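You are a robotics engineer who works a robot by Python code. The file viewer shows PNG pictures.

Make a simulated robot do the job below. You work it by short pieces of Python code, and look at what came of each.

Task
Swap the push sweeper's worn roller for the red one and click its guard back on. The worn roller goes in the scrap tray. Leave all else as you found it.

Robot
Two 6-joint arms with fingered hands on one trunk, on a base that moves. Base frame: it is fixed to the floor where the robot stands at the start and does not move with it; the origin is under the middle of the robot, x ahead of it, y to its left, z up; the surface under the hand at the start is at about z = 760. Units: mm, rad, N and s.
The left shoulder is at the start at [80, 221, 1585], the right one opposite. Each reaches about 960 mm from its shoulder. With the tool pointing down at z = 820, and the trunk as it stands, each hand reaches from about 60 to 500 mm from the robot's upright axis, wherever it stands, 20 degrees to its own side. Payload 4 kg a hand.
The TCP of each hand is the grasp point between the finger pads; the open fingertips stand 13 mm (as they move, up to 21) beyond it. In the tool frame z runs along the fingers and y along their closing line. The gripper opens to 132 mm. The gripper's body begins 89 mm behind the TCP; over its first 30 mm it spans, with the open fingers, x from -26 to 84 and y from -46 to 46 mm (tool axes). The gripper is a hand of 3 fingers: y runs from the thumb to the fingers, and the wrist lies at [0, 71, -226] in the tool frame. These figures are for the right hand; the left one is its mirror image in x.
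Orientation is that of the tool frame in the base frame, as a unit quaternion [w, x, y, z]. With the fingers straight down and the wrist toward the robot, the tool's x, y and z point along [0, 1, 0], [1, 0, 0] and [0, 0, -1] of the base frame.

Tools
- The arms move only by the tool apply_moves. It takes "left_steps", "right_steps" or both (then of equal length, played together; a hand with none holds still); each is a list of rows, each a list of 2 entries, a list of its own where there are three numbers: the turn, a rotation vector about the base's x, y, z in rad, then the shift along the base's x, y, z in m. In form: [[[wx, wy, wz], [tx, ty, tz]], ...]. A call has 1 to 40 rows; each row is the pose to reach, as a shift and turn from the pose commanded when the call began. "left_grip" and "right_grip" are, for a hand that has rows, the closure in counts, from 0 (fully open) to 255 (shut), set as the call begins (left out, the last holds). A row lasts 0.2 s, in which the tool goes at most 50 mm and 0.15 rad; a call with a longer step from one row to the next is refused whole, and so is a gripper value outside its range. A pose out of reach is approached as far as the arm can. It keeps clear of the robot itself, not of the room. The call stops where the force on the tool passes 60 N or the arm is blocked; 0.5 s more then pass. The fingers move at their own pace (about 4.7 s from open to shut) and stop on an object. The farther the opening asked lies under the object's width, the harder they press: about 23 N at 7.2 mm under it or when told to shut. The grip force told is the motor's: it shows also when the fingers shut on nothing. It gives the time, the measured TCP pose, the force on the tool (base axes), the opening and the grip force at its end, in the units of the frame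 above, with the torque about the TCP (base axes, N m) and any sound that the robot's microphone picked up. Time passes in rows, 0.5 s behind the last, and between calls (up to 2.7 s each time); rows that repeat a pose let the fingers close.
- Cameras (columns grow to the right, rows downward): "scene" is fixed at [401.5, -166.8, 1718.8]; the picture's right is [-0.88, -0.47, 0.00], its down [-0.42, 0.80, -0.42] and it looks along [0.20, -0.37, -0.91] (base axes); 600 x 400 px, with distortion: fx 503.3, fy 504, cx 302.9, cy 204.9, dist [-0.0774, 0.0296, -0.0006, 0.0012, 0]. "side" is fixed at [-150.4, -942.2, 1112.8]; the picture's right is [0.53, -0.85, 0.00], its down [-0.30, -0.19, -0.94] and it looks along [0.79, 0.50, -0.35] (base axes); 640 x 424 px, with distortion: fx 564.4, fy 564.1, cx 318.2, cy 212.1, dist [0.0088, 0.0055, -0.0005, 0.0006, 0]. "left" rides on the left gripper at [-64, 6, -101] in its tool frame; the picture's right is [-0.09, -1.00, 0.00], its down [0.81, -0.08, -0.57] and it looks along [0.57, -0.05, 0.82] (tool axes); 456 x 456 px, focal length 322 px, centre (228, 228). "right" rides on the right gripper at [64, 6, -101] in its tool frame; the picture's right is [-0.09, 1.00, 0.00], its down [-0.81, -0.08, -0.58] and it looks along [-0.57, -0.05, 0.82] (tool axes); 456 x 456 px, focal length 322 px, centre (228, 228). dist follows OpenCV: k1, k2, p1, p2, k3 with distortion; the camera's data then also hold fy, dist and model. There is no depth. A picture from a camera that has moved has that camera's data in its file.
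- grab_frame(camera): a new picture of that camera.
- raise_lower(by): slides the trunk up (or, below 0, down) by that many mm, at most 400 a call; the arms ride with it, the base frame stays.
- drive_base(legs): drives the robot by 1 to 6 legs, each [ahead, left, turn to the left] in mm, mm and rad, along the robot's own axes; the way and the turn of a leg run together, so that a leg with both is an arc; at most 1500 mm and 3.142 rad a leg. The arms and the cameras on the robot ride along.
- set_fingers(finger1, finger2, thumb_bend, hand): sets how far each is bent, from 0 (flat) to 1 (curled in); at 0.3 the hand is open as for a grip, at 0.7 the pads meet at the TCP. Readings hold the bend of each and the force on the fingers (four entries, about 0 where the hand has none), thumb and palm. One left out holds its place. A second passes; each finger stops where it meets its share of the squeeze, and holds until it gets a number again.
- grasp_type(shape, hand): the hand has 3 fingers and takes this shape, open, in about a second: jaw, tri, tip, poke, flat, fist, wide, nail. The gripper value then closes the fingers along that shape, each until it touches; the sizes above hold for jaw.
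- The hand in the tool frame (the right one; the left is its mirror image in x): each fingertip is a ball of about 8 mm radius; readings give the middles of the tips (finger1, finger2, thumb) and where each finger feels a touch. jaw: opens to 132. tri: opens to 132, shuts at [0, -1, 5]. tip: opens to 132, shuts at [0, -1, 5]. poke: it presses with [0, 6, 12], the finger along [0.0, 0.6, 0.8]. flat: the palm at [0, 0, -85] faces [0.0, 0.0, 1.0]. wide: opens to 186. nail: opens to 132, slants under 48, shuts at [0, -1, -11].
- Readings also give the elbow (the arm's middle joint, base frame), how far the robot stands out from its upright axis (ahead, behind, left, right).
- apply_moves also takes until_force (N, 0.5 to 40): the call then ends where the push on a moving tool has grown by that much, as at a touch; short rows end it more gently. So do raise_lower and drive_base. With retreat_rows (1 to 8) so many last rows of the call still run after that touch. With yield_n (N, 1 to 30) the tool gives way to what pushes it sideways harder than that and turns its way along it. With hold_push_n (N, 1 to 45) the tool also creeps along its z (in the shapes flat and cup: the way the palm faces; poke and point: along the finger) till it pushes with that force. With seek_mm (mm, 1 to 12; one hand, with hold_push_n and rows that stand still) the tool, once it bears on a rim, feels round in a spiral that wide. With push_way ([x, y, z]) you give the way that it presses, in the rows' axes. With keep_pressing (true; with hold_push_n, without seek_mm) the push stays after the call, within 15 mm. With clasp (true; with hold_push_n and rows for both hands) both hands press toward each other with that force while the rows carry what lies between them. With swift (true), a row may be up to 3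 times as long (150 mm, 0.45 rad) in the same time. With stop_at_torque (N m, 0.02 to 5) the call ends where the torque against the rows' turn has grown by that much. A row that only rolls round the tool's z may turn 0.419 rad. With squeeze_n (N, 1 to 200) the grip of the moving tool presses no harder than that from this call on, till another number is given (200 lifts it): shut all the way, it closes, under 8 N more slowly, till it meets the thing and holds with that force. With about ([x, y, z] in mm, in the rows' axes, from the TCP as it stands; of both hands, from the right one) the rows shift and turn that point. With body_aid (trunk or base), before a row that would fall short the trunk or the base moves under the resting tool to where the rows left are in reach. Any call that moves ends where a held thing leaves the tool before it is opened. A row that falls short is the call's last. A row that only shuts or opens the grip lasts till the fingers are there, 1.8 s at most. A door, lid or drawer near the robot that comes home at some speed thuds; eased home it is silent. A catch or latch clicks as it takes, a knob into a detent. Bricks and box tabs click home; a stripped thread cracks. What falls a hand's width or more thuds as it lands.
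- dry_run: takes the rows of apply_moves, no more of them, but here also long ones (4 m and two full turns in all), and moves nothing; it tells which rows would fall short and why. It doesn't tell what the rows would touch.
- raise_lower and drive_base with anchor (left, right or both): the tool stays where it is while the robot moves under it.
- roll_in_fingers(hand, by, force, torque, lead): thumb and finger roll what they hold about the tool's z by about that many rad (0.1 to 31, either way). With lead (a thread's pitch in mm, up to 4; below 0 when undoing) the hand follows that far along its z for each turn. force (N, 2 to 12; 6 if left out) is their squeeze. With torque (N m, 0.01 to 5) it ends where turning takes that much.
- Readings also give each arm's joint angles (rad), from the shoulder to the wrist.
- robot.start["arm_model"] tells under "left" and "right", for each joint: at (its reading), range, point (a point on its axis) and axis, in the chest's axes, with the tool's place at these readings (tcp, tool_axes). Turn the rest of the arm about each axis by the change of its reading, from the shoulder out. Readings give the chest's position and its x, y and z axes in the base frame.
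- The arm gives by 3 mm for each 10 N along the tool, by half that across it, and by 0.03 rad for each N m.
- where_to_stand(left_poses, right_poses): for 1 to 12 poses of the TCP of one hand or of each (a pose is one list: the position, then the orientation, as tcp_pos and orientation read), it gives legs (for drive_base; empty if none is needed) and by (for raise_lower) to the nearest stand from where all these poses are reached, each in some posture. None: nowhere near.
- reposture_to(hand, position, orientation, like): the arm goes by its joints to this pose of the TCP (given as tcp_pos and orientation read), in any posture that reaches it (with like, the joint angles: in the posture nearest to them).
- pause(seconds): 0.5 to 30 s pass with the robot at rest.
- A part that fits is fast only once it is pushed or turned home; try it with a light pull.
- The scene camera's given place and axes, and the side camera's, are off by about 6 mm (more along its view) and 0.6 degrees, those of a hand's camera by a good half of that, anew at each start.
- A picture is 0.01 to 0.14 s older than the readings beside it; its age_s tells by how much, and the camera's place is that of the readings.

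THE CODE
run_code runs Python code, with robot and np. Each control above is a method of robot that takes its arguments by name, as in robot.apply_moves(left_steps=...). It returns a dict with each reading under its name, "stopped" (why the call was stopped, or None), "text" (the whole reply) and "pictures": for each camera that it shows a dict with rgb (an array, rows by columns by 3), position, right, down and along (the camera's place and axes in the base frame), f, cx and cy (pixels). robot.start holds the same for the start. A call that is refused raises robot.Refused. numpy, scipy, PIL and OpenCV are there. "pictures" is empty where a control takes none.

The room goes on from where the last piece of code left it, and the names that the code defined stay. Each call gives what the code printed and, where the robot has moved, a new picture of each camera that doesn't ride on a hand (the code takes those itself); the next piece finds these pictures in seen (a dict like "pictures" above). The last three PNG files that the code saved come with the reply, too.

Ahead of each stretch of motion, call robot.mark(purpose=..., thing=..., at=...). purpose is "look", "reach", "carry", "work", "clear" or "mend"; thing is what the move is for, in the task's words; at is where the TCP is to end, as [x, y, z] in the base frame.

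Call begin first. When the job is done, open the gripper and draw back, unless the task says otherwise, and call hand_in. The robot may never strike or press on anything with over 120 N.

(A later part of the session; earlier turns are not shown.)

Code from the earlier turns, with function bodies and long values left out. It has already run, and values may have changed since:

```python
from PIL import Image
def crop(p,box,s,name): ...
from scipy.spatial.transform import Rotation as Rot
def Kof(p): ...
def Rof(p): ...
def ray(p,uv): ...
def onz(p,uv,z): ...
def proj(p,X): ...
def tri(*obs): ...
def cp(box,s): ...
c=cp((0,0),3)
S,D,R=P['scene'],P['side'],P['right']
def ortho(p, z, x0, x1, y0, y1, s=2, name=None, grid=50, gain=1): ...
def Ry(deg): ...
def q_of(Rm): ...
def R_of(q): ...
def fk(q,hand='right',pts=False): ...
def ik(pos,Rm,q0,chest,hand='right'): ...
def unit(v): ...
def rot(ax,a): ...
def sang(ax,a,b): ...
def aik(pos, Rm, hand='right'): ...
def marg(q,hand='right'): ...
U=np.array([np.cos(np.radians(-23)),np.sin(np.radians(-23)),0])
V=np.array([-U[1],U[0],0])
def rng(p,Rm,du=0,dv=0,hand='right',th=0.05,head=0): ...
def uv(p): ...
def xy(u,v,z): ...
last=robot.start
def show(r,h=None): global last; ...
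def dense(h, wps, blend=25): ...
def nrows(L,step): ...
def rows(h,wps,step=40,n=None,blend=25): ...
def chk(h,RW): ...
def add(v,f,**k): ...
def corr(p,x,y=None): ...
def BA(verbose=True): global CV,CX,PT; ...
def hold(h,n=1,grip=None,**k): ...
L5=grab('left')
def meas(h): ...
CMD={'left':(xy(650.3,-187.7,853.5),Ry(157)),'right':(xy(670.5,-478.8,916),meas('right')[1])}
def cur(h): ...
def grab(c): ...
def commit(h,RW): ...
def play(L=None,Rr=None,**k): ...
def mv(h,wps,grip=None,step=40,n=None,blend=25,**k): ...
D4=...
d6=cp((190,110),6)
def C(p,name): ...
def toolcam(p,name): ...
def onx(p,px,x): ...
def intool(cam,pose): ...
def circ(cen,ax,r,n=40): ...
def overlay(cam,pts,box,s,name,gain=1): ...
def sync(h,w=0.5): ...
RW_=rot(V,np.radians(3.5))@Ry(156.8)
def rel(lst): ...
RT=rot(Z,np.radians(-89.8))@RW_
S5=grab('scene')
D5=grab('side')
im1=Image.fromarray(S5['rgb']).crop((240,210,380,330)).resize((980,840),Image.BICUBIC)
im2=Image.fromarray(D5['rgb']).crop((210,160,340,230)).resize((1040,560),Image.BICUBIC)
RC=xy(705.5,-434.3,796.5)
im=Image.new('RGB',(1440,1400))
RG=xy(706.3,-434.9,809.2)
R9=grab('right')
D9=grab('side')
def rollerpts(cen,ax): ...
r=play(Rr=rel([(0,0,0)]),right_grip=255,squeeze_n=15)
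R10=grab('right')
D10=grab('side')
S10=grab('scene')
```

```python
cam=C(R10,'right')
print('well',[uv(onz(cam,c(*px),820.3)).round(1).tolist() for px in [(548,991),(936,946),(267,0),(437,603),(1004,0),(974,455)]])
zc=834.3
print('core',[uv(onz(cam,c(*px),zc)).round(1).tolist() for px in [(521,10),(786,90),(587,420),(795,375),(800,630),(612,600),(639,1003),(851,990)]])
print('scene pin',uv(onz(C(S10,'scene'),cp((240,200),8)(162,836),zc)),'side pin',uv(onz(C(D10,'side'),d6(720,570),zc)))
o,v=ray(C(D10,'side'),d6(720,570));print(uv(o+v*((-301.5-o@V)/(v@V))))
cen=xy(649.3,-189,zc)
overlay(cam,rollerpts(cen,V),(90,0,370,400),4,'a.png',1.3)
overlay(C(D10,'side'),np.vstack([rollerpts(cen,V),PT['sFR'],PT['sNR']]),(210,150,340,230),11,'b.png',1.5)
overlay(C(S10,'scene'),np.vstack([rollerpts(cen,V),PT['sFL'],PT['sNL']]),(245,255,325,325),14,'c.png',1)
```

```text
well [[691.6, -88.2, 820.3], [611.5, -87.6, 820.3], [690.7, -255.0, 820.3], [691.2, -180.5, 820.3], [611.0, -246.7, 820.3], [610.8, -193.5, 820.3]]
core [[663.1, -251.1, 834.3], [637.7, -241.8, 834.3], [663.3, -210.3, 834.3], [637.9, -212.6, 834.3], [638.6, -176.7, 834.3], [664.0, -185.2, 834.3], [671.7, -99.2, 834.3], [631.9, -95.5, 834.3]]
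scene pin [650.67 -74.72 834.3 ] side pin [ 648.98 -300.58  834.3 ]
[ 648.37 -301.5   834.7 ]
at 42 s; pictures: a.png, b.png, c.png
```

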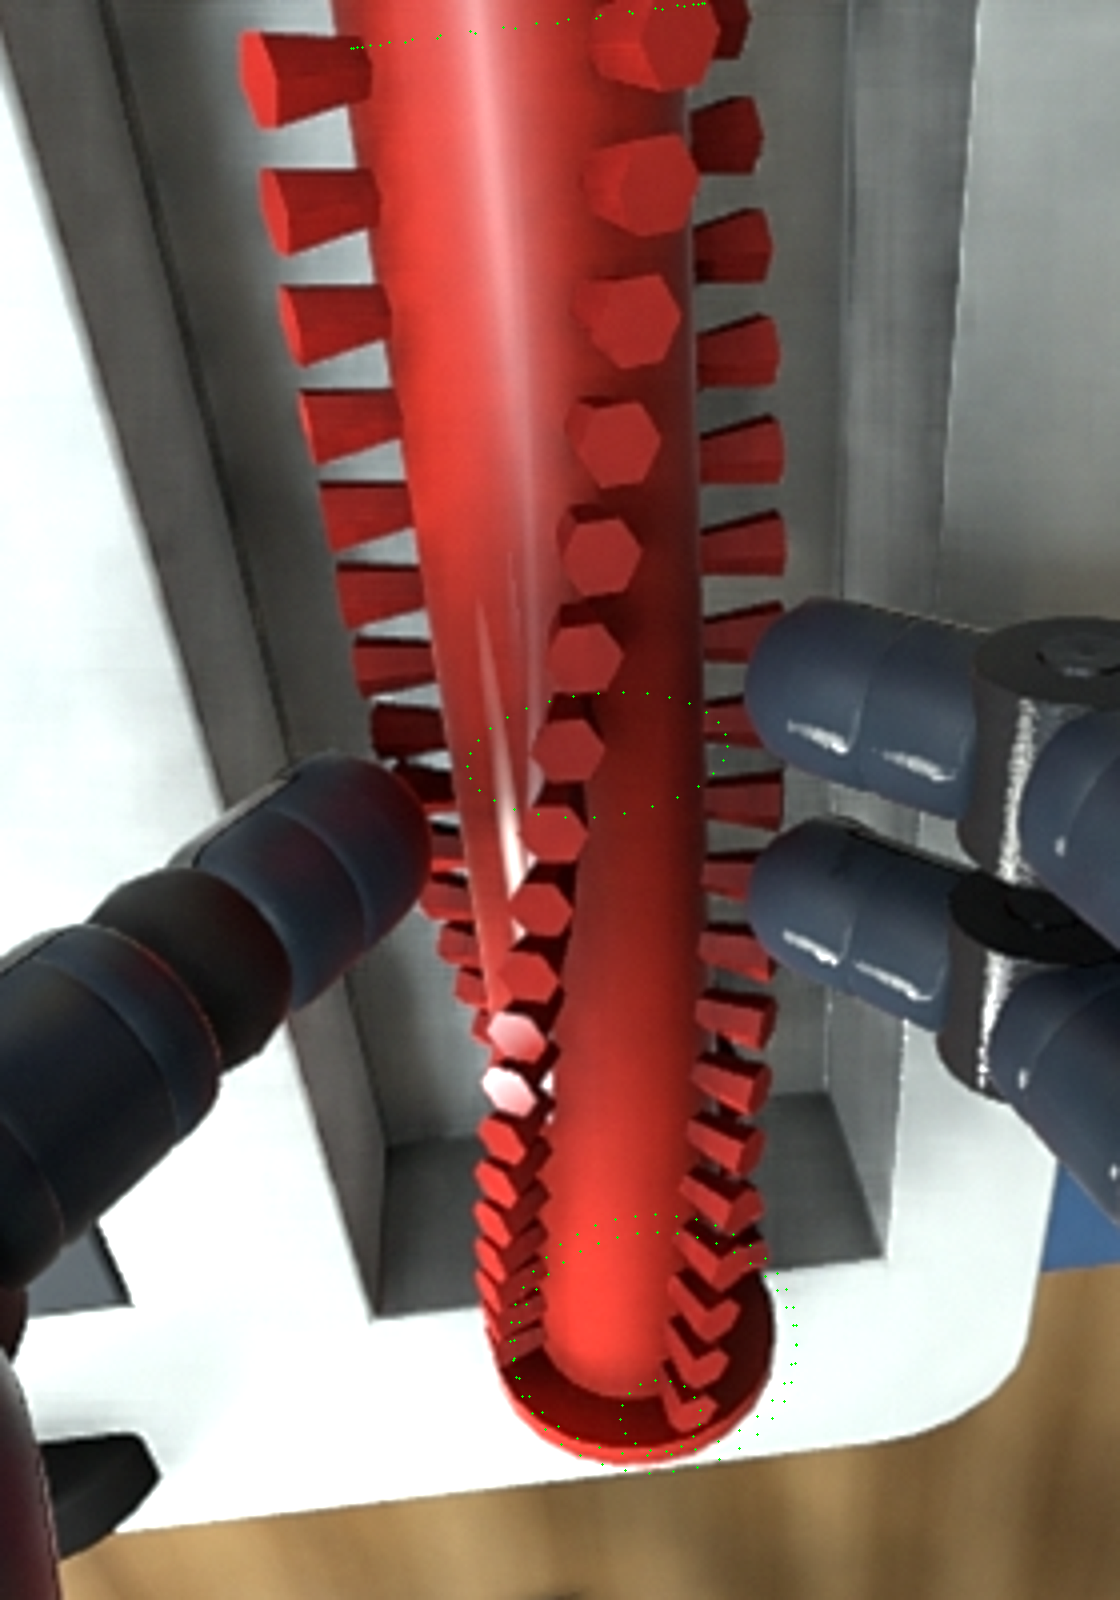

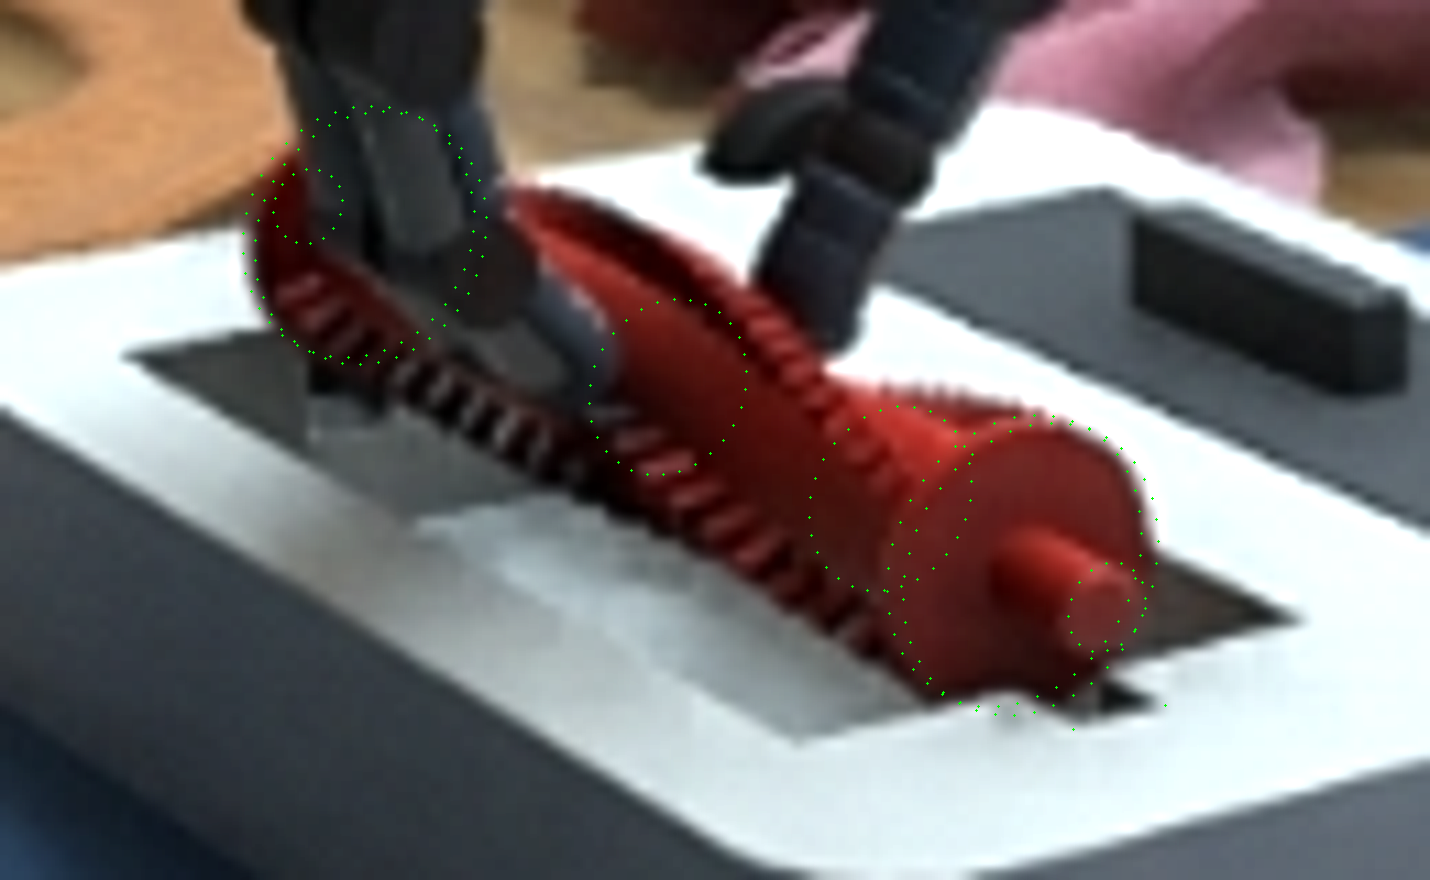

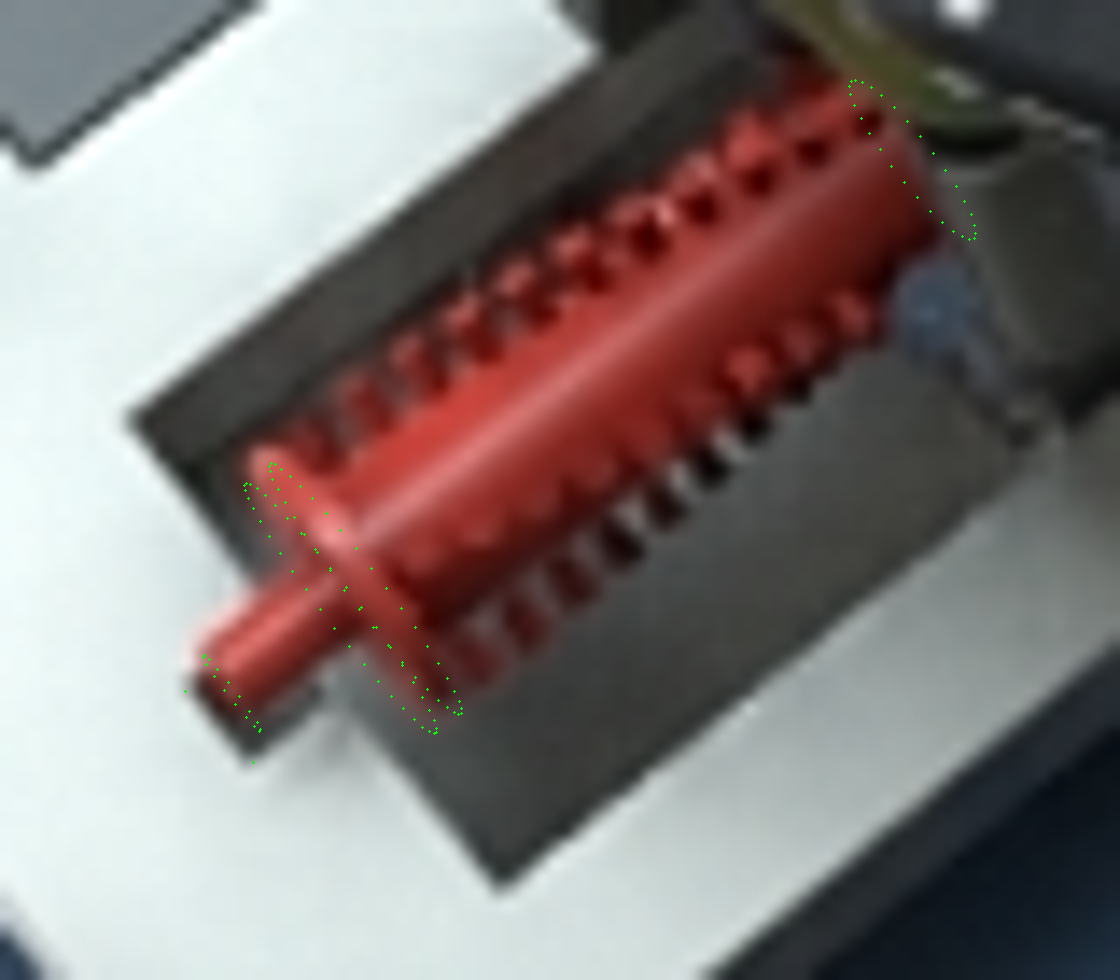

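```python
robot.mark(purpose='carry',thing='red roller',at=xy(650,-188.8,820).tolist())
RWs=[[[0,0,0.004*min(1,z/8)],[0,0,-z/1000]] for z in (4,8,12,16,20,23,26,28,30,32)]
play(Rr=RWs,until_force=5)
R11=grab('right');D11=grab('side');S11=grab('scene')
crop(R11,(0,0,456,456),3,'a.png');crop(D11,(190,110,410,270),6,'c.png');crop(S11,(240,200,380,330),8,'b.png')
```

```text
t 44.6 stopped stopped in row 10 (right hand): the force on the tool changed by as much as was asked; the commanded pose now lies on the row's line, as far along as the tool got
right [ 526.5 -427.8  822.7] uv [ 651.8  -188.07  822.7 ] yaw 157.07 z [-0.0565, 0.0273] F [-0.8, 0.5, 0.8] T [0.04, 0.02, -0.03] w 32.4 gf 14.8
   q [-0.525, 0.204, 0.0, 1.339, -0.358, -1.0, -2.508] ff [5.8, 5.8, 0.1, 0.0, 11.2, 0.0] tips [[12.3, 23.5, 4.5], [-12.0, 22.1, 4.0], [0.1, -24.1, 4.5]]
chest [37.2, -226.5, 1459.9] {'left_touch': [[-12.6, 28.6, 4.9], [10.9, 29.1, 5.0], [-1.2, -28.8, 3.8]], 'right_touch': [[11.7, 17.0, 6.3], [-11.0, 16.9, 5.7], [-0.1, -17.4, 6.3]], "right joints allow a turn about the tool's z of": [5.585, -0.349], 'stopped in row 10 (right hand)': "the force on the tool changed by as much as was asked; the commanded pose now lies on the row's line, as far along as the tool got"}
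right cmd [ 651.8  -188.07  822.7 ]
at 45 s; pictures: scene, side, a.png, c.png, b.png
```

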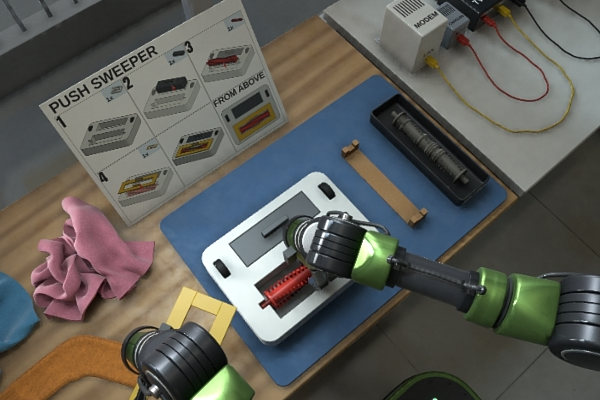

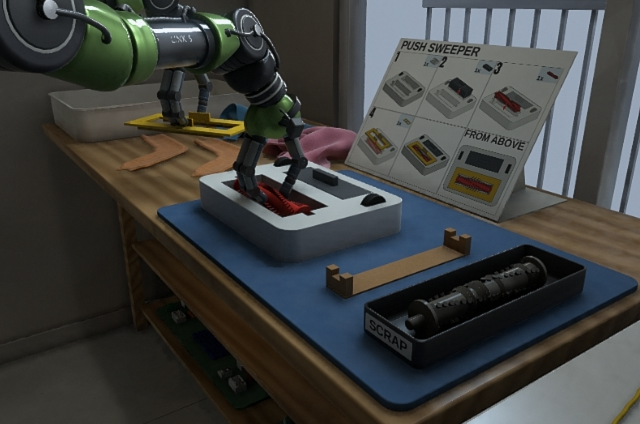

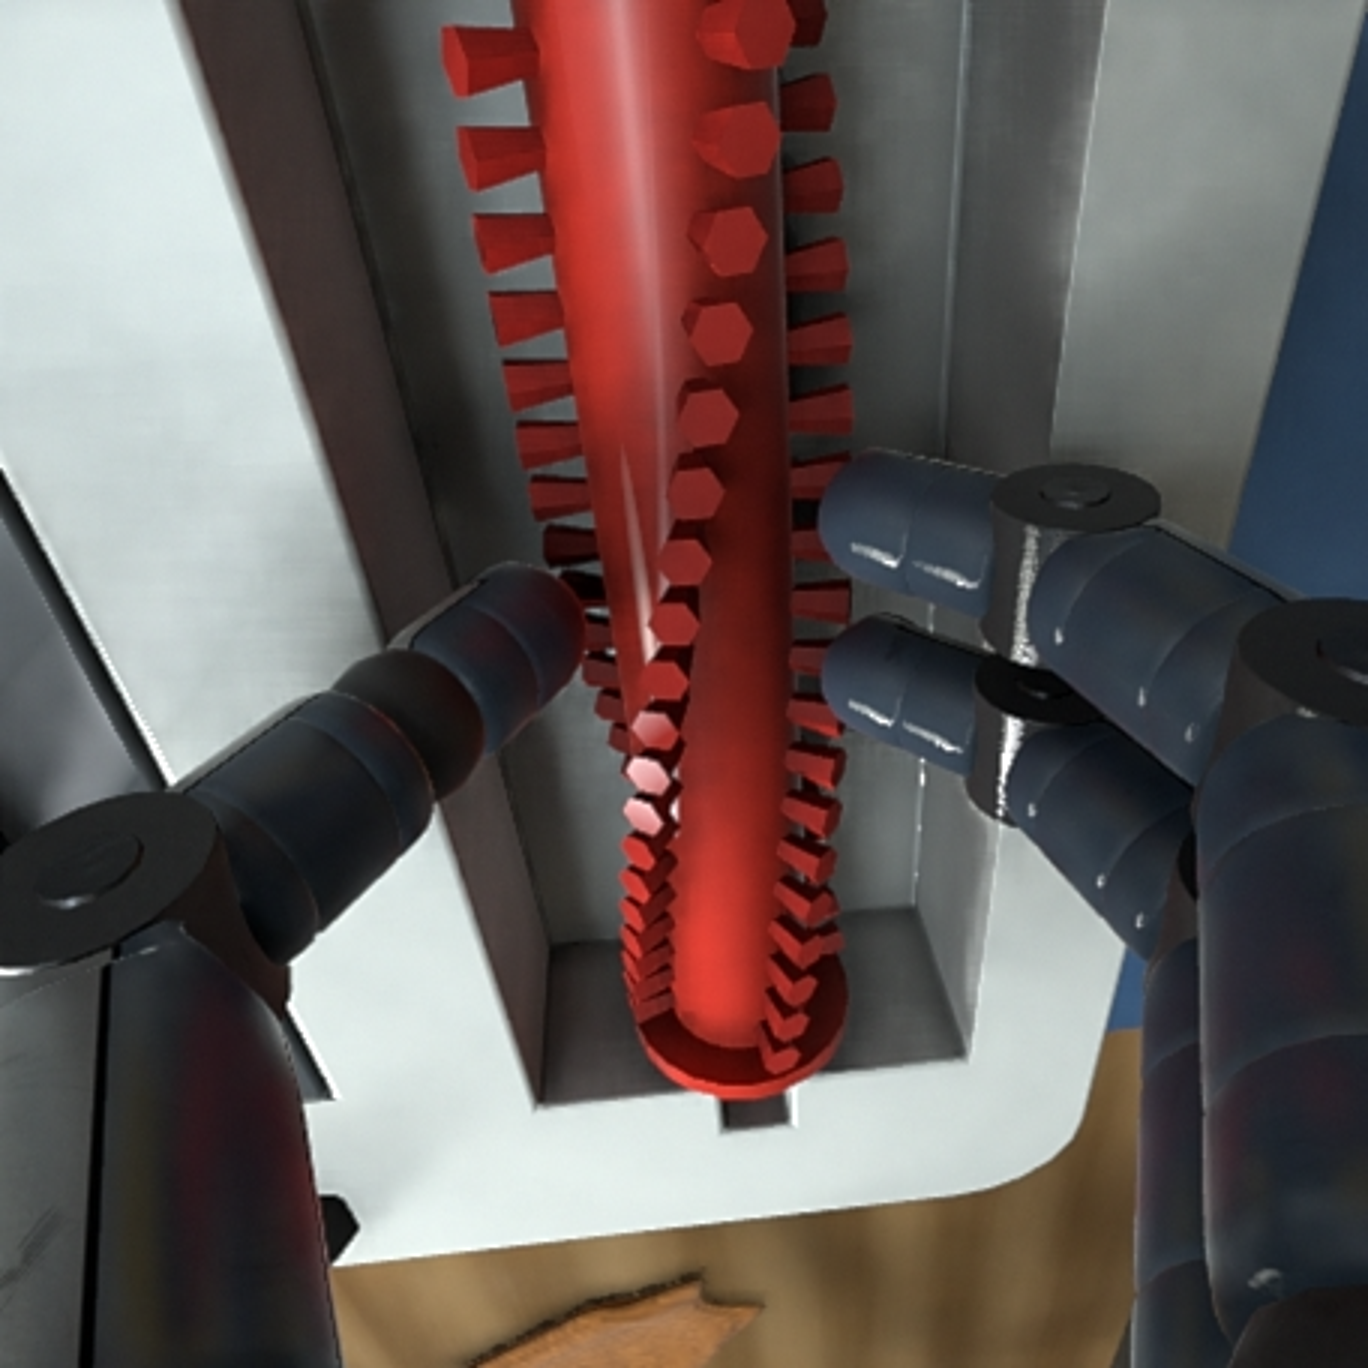

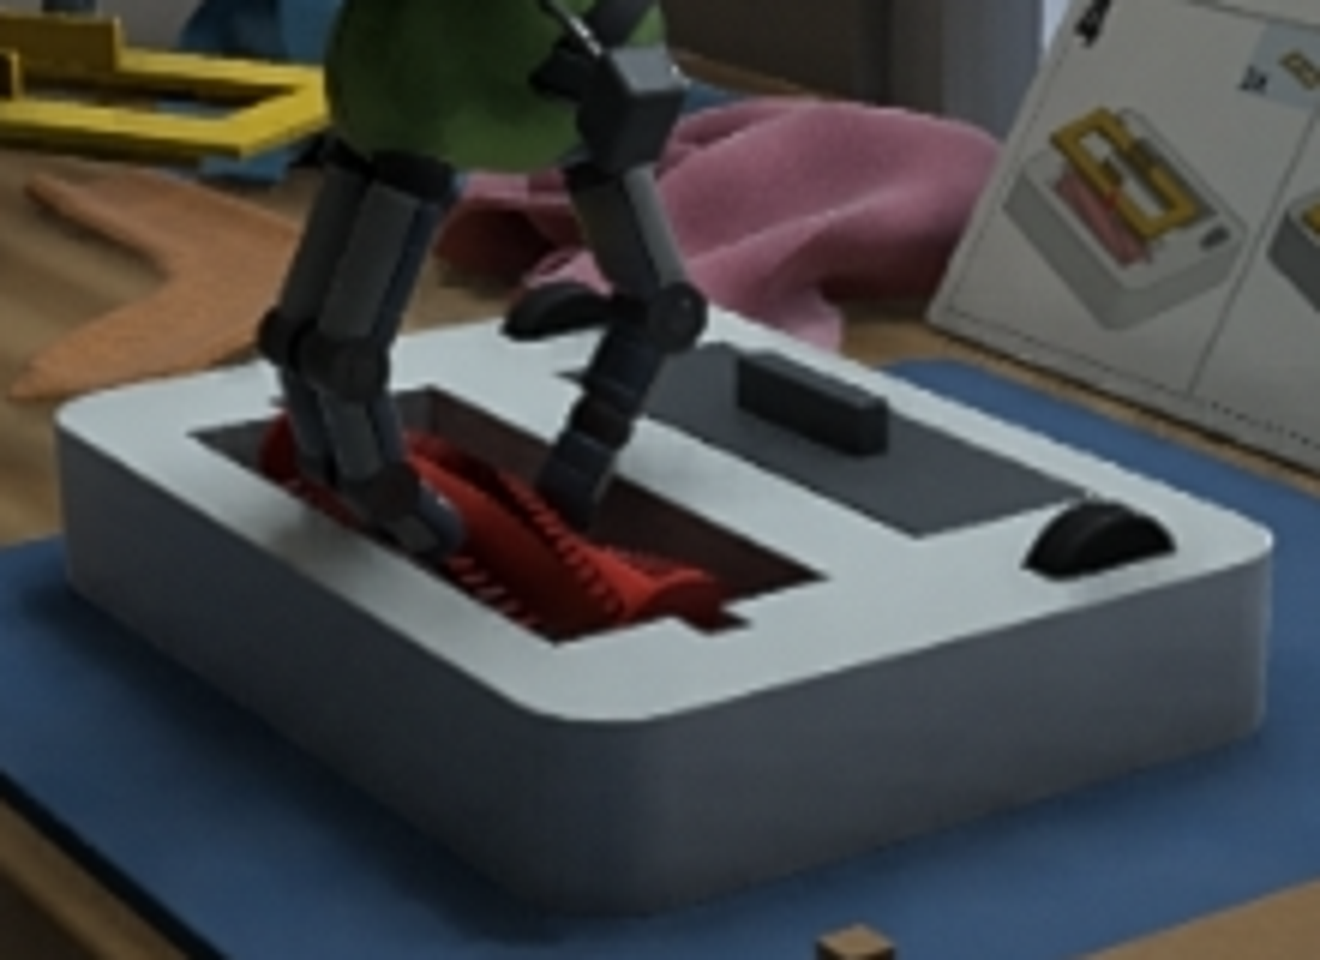

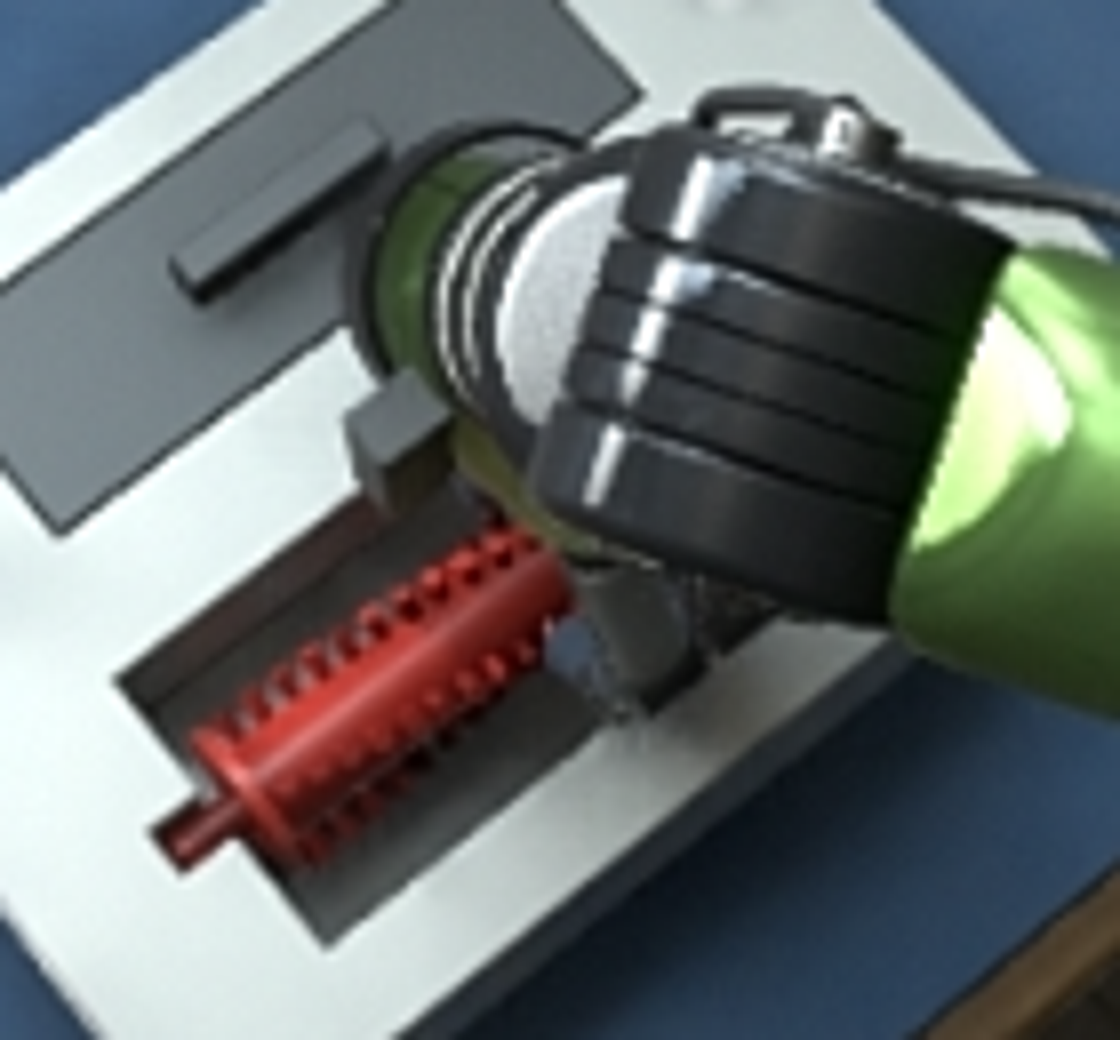

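```python
ims=[]
for k,p in enumerate([D4,D11]):
    overlay(C(p,'side'),rollerpts(xy(649.6,-188.3,806),V),(270,185,330,222),20,'t.png',2.0);ims.append(np.array(Image.open('t.png')))
Image.fromarray(np.vstack(ims)).save('t.png')
```

```text
at 45 s; pictures: t.png
```

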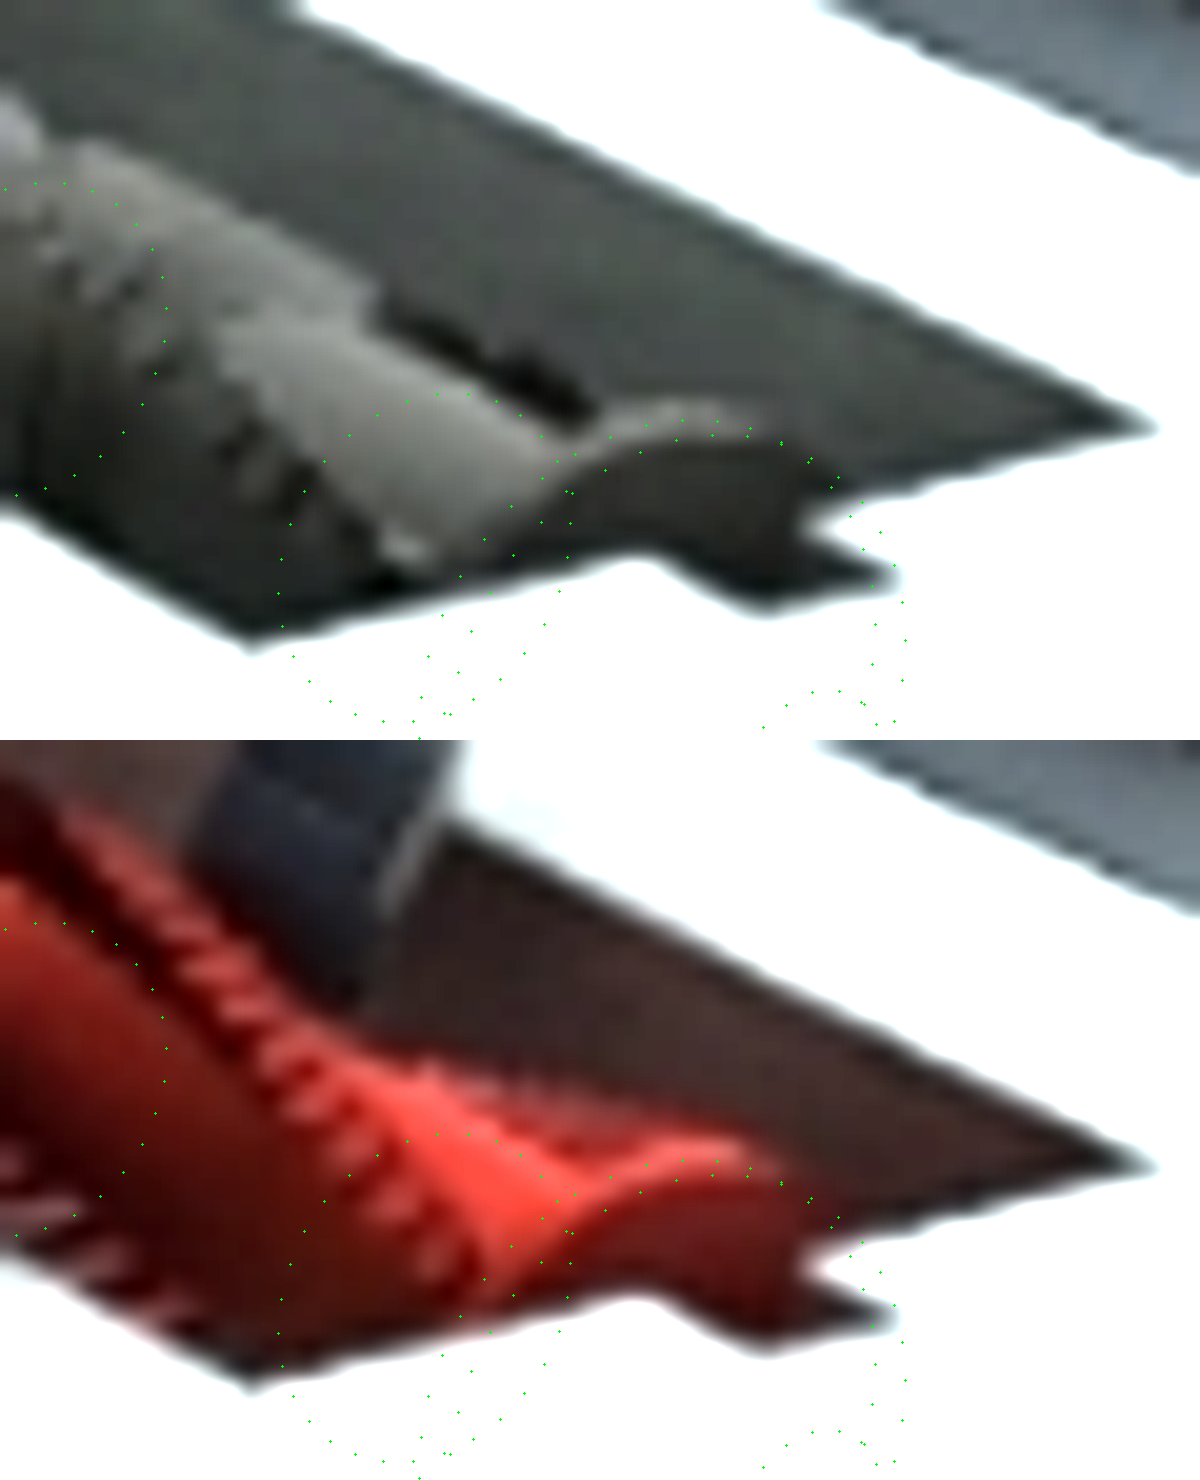

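```python
robot.mark(purpose='clear',thing='red roller',at=CMD['right'][0].tolist())
play(Rr=rel([(-0.7,0,0)]),right_grip=182)
RS=rows('right',[(CMD['right'][0]+[0,0,70],RW_),(xy(610,-480,930),Ry(110))],n=14)
LS=rows('left',[(xy(649.3,-187.9,880),Ry(156.9)),(xy(649.3,-187.9,848),Ry(156.9))],n=14)
print(chk('left',LS),chk('right',RS))
print([round(float((CMD['left'][0]+1000*np.array(l[1])-CMD['right'][0]-1000*np.array(r_[1]))@V)) for l,r_ in zip(LS,RS)])
if last['right_gripper_force']<3:
    robot.mark(purpose='carry',thing='guard',at=xy(649.3,-187.9,848).tolist())
    play(LS,RS)
L12=grab('left');R12=grab('right');D12=grab('side');S12=grab('scene')
crop(L12,(0,0,456,456),3,'a.png');crop(D12,(190,110,410,270),6,'c.png');crop(R12,(0,0,456,456),2,'b.png')
```

```text
t 45.4 stopped None
right [ 525.7 -426.9  820.7] uv [ 650.71 -187.56  820.7 ] yaw 157.07 z [-0.0554, 0.0257] F [1.6, -0.7, 0.7] T [-0.02, 0.02, 0.0] w 36.2 gf 0.2
   q [-0.527, 0.202, 0.0, 1.337, -0.36, -0.998, -2.506] ff [0.0, 0.1, 0.0, 0.0, 0.6, 0.0] tips [[12.5, 24.5, 3.8], [-12.4, 25.3, 4.5], [-0.2, -27.8, 3.2]]
chest [37.1, -226.8, 1460.0] {'left_touch': [[-11.8, 28.4, 5.2], [11.6, 29.0, 5.3], [-0.7, -29.3, 4.3]], 'right_touch': [None, None, [0.0, -18.7, 7.1]], "right joints allow a turn about the tool's z of": [5.585, -0.349]}
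right cmd [ 651.1  -188.07  822.7 ]
[(0.33, 214), (0.34, 214), (0.36, 213), (0.37, 211), (0.38, 208), (0.4, 204), (0.41, 198), (0.42, 192), (0.42, 184), (0.43, 176), (0.43, 166), (0.45, 154), (0.46, 143), (0.47, 138)] [(0.48, 115), (0.46, 128), (0.43, 147), (0.44, 164), (0.47, 178), (0.5, 191), (0.52, 203), (0.54, 214), (0.56, 223), (0.58, 231), (0.59, 238), (0.6, 242), (0.61, 245), (0.61, 245)]
[274, 257, 233, 226, 230, 233, 237, 241, 245, 249, 253, 266, 282, 292]
t 49.5 stopped None
left [ 525.3 -426.4  848.1] uv [ 650.15 -187.25  848.1 ] yaw 156.49 z [-0.0012, -0.0055] F [0.4, 0.2, -0.1] T [0.01, -0.01, 0.01] w 52.4 gf 22.8
   q [-0.506, 0.133, 0.0, 1.491, -0.368, -1.016, -2.539] ff [11.5, 12.4, 0.0, 0.0, 23.9, 0.1] tips [[-11.8, 34.0, 5.1], [12.8, 34.2, 5.5], [-0.6, -35.0, 3.3]]
right [ 372.3 -679.7  927.2] uv [ 608.28 -480.2   927.2 ] yaw 110.15 z [0.0007, -0.0039] F [0.4, -0.2, -0.1] T [-0.01, -0.02, 0.01] w 37.6 gf 0.1
   q [0.026, -0.044, 0.0, 1.929, -0.489, -1.374, -2.381] ff [0.0, 0.0, 0.0, 0.0, 0.0, 0.0] tips [[12.0, 26.7, 5.2], [-12.2, 27.6, 5.8], [-0.2, -27.8, 4.3]]
chest [36.3, -229.2, 1459.3] {'left_touch': [[-11.8, 29.3, 4.9], [11.1, 29.5, 4.2], [-0.2, -28.5, 4.0]], "left joints allow a turn about the tool's z of": [0.349, -1.92], "right joints allow a turn about the tool's z of": [1.047, -0.524]}
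left cmd [ 649.3 -187.9  848. ]
right cmd [ 610. -480.  930.]
at 49 s; pictures: scene, side, a.png, c.png, b.png
```

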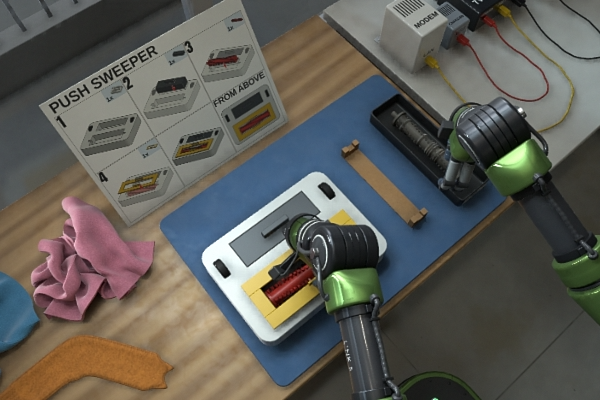

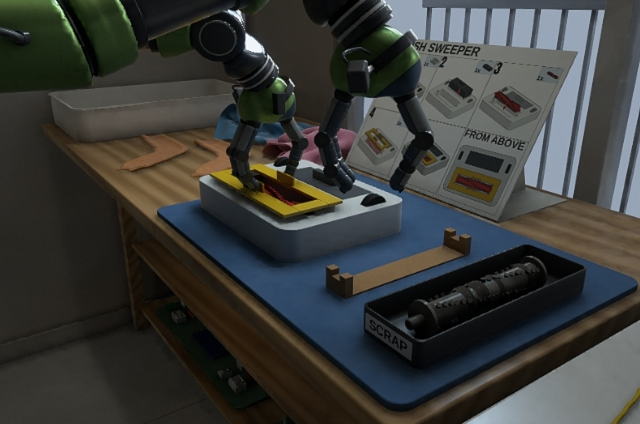

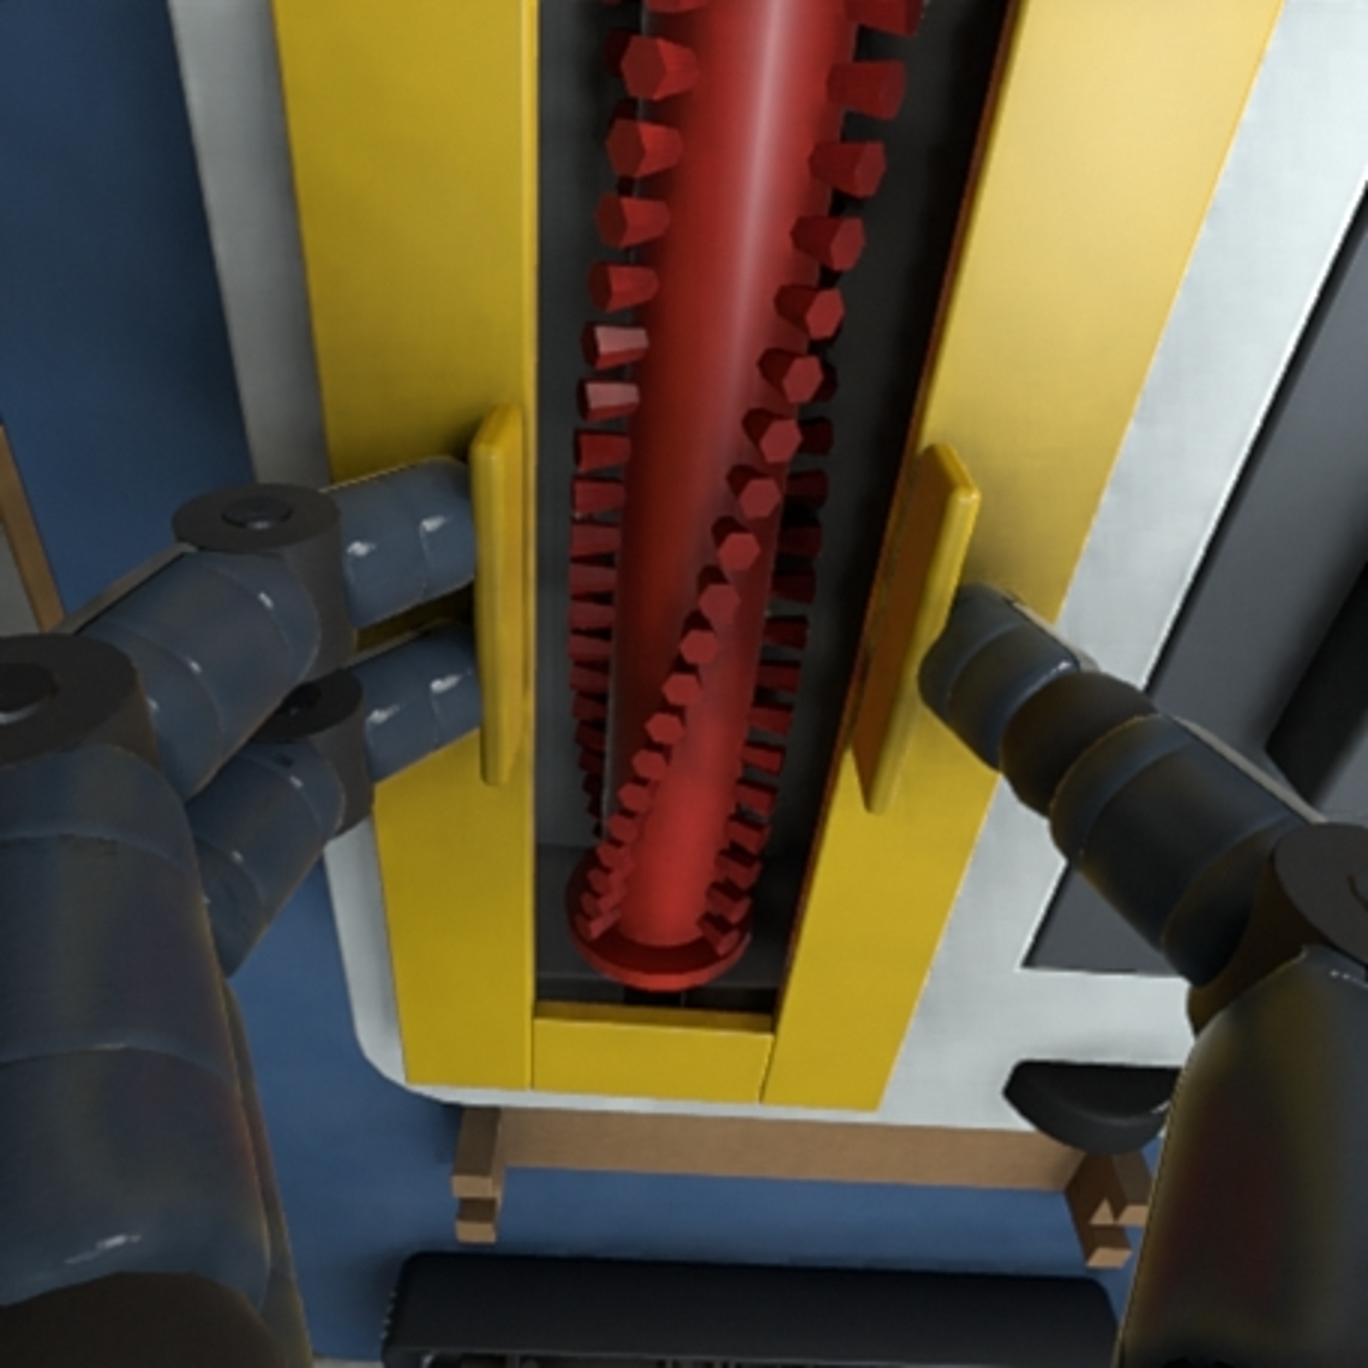

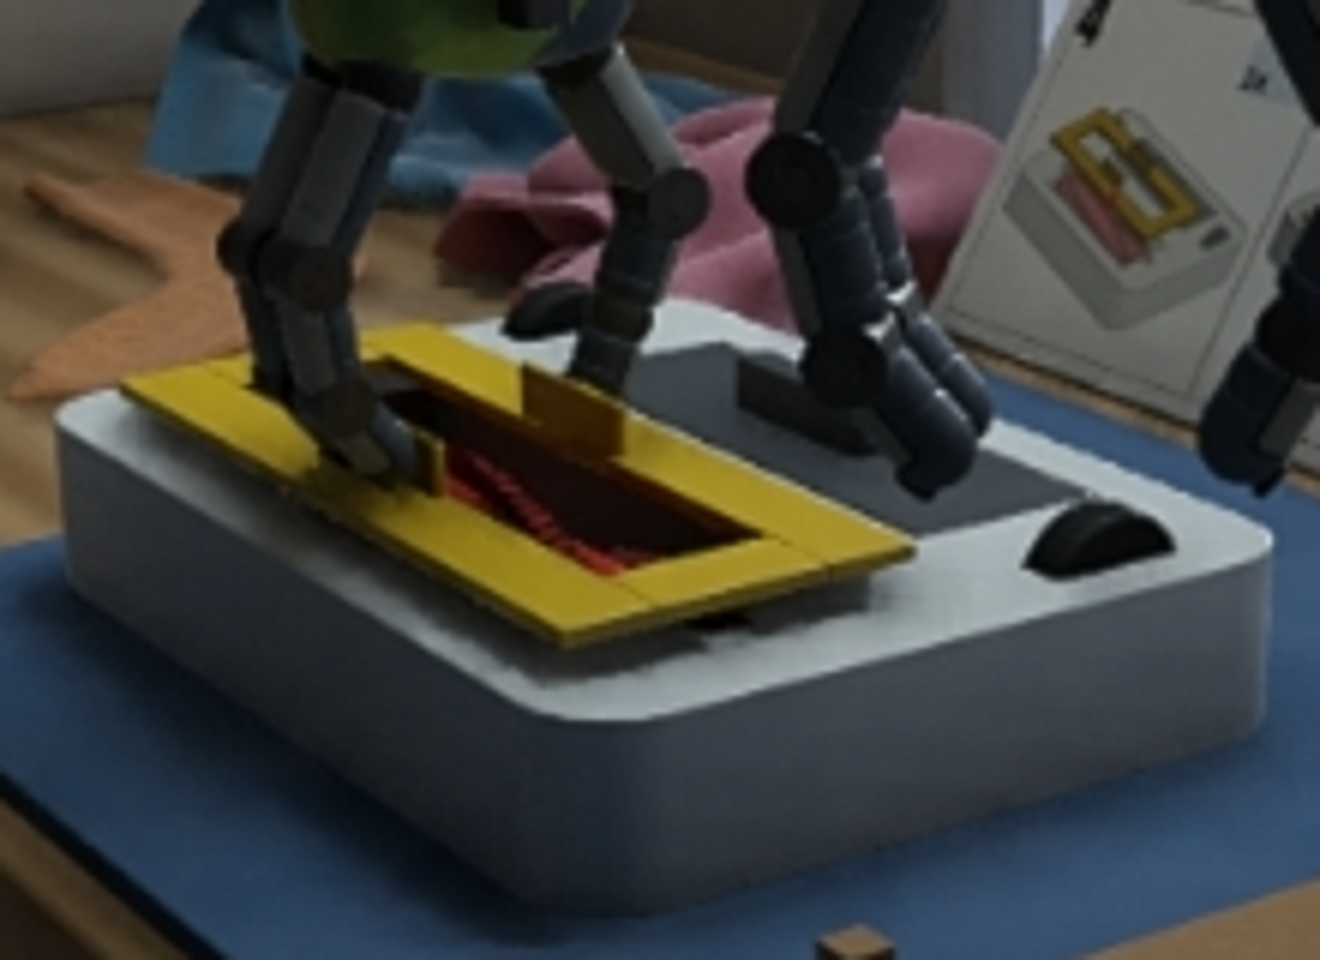

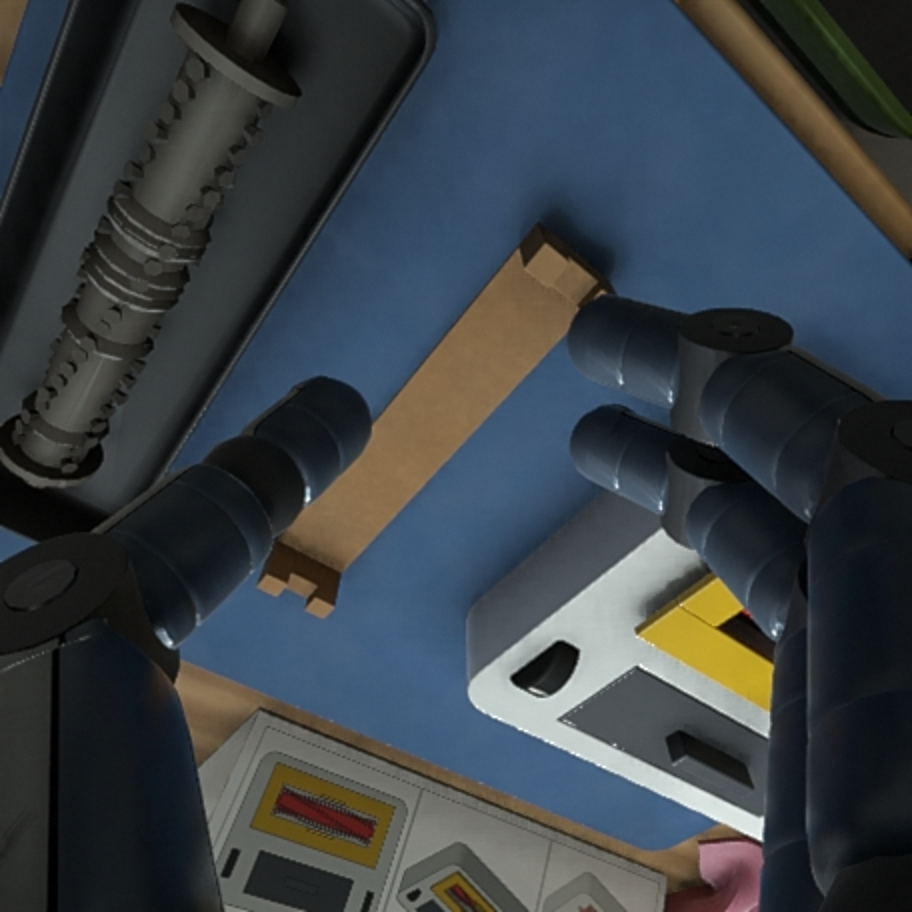

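```python
def edge(p,row,c0,c1):
    g=p['rgb'][row-1:row+2,c0:c1].astype(float).mean((0,2));d=np.abs(np.diff(g));k=d.argmax();lo,hi=max(k-1,0),k+2
    return (c0+0.5+(d[lo:hi]*np.arange(lo,lo+len(d[lo:hi]))).sum()/d[lo:hi].sum(),row)
for p,corner,guess,gb in[(L5,(1032,1002),[(150,20),(190,250),(228,450)],[(1330,385),(1250,555),(1180,700),(1060,945)]),(L12,(1022,967),[(171,20),(212,250),(247,450)],[(1330,275),(1250,455),(1170,640),(1045,915)])]:
    cam=C(p,'left')
    g=[uv(onz(cam,c(*px),p['tcp'][0][2]-14.5)) for px in[(407,1081),(879,1109),(272,0),(1282,0)]]
    gm=(g[0]+g[1])/2;gn=(g[2]+g[3])/2
    near=np.array([uv(onz(cam,edge(p,y//3,x//3-5,x//3+6),820.7)) for x,y in guess])
    bn=np.array([uv(onz(cam,edge(p,y//3,x//3-5,x//3+6),820.7)) for x,y in gb]);co=uv(onz(cam,c(*corner),820.7))
    print('guard end',gm,'other',gn,'slope',(gn[0]-gm[0])/(gn[1]-gm[1]));print('near',near[:,:2].round(1).tolist(),'bin',bn[:,:2].round(1).tolist(),np.polyfit(bn[:,1],bn[:,0],1)[0],'corner-guard',co-gm)
print('side before',[uv(onz(C(D,'side'),d6(*px),825.3)).round(1).tolist() for px in[(122,404),(573,667),(917,578),(424,347)]])
print('side now',[uv(onz(C(D,'side'),d6(*px),833.5)).round(1).tolist() for px in[(120,382),(563,637),(914,549),(424,322)]])
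```

```text
guard end [ 652.35 -311.44  824.4 ] other [ 652.5  -120.77  824.4 ] slope 0.0007953410010943528
near [[588.0, -128.2], [587.9, -150.6], [587.9, -175.2]] bin [[726.5, -153.7], [726.6, -177.9], [726.5, -202.9], [726.5, -260.8]] 0.00047854231846011243 corner-guard [74.71 33.8  -3.7 ]
guard end [ 649.02 -311.39  833.6 ] other [ 650.5  -121.86  833.6 ] slope 0.007821352160167659
near [[585.4, -129.0], [585.2, -152.7], [585.1, -178.9]] bin [[724.2, -144.0], [724.3, -167.8], [724.2, -198.9], [724.2, -263.8]] 0.0007083951164597335 corner-guard [ 75.45  31.94 -12.9 ]
side before [[600.6, -68.6, 825.3], [599.4, -314.5, 825.3], [698.9, -312.1, 825.3], [699.1, -66.9, 825.3]]
side now [[598.2, -73.9, 833.5], [596.5, -315.3, 833.5], [697.0, -313.2, 833.5], [698.5, -68.5, 833.5]]
at 49 s; pictures: none, as the robot has not moved
```

```python
dr=Rot.from_matrix(Ry(156.9)@meas('left')[1].T).as_rotvec()
LS=[[(dr*min(1,z/6)).tolist(),(xy(0,-0.6*min(1,z/6),-z)/1000).tolist()] for z in (3,6,8,9.5,11,12.5,14,15.5,17,18.5,20)]
robot.mark(purpose='work',thing='guard',at=xy(649.3,-188.5,839).tolist())
play(L=LS,until_force=22)
L13=grab('left');D13=grab('side')
crop(L13,(0,0,456,456),3,'a.png');crop(D13,(190,110,410,270),6,'c.png')
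```

```text
t 52.2 stopped stopped in row 11 (left hand): the force on the tool changed by as much as was asked; the commanded pose now lies on the row's line, as far along as the tool got
left [ 526.4 -427.5  839.3] uv [ 651.59 -187.83  839.3 ] yaw 157.00 z [-0.0094, 0.0034] F [0.1, 3.4, 3.4] T [0.06, 0.17, 0.02] w 52.9 gf 22.8
   q [-0.506, 0.147, 0.0, 1.454, -0.375, -1.009, -2.527] ff [12.6, 15.6, 0.1, 0.0, 21.9, 0.1] tips [[-12.3, 35.4, 5.7], [11.8, 35.0, 4.8], [0.6, -33.8, 2.9]]
chest [36.2, -228.8, 1459.0] {'left_touch': [[-11.9, 30.0, 6.5], [11.2, 30.6, 6.9], [-0.5, -28.3, 3.2]], "left joints allow a turn about the tool's z of": [0.349, -2.094], 'heard': 'snap', 'stopped in row 11 (left hand)': "the force on the tool changed by as much as was asked; the commanded pose now lies on the row's line, as far along as the tool got"}
left cmd [ 651.59 -187.83  839.3 ]
at 52 s; pictures: scene, side, a.png, c.png
```

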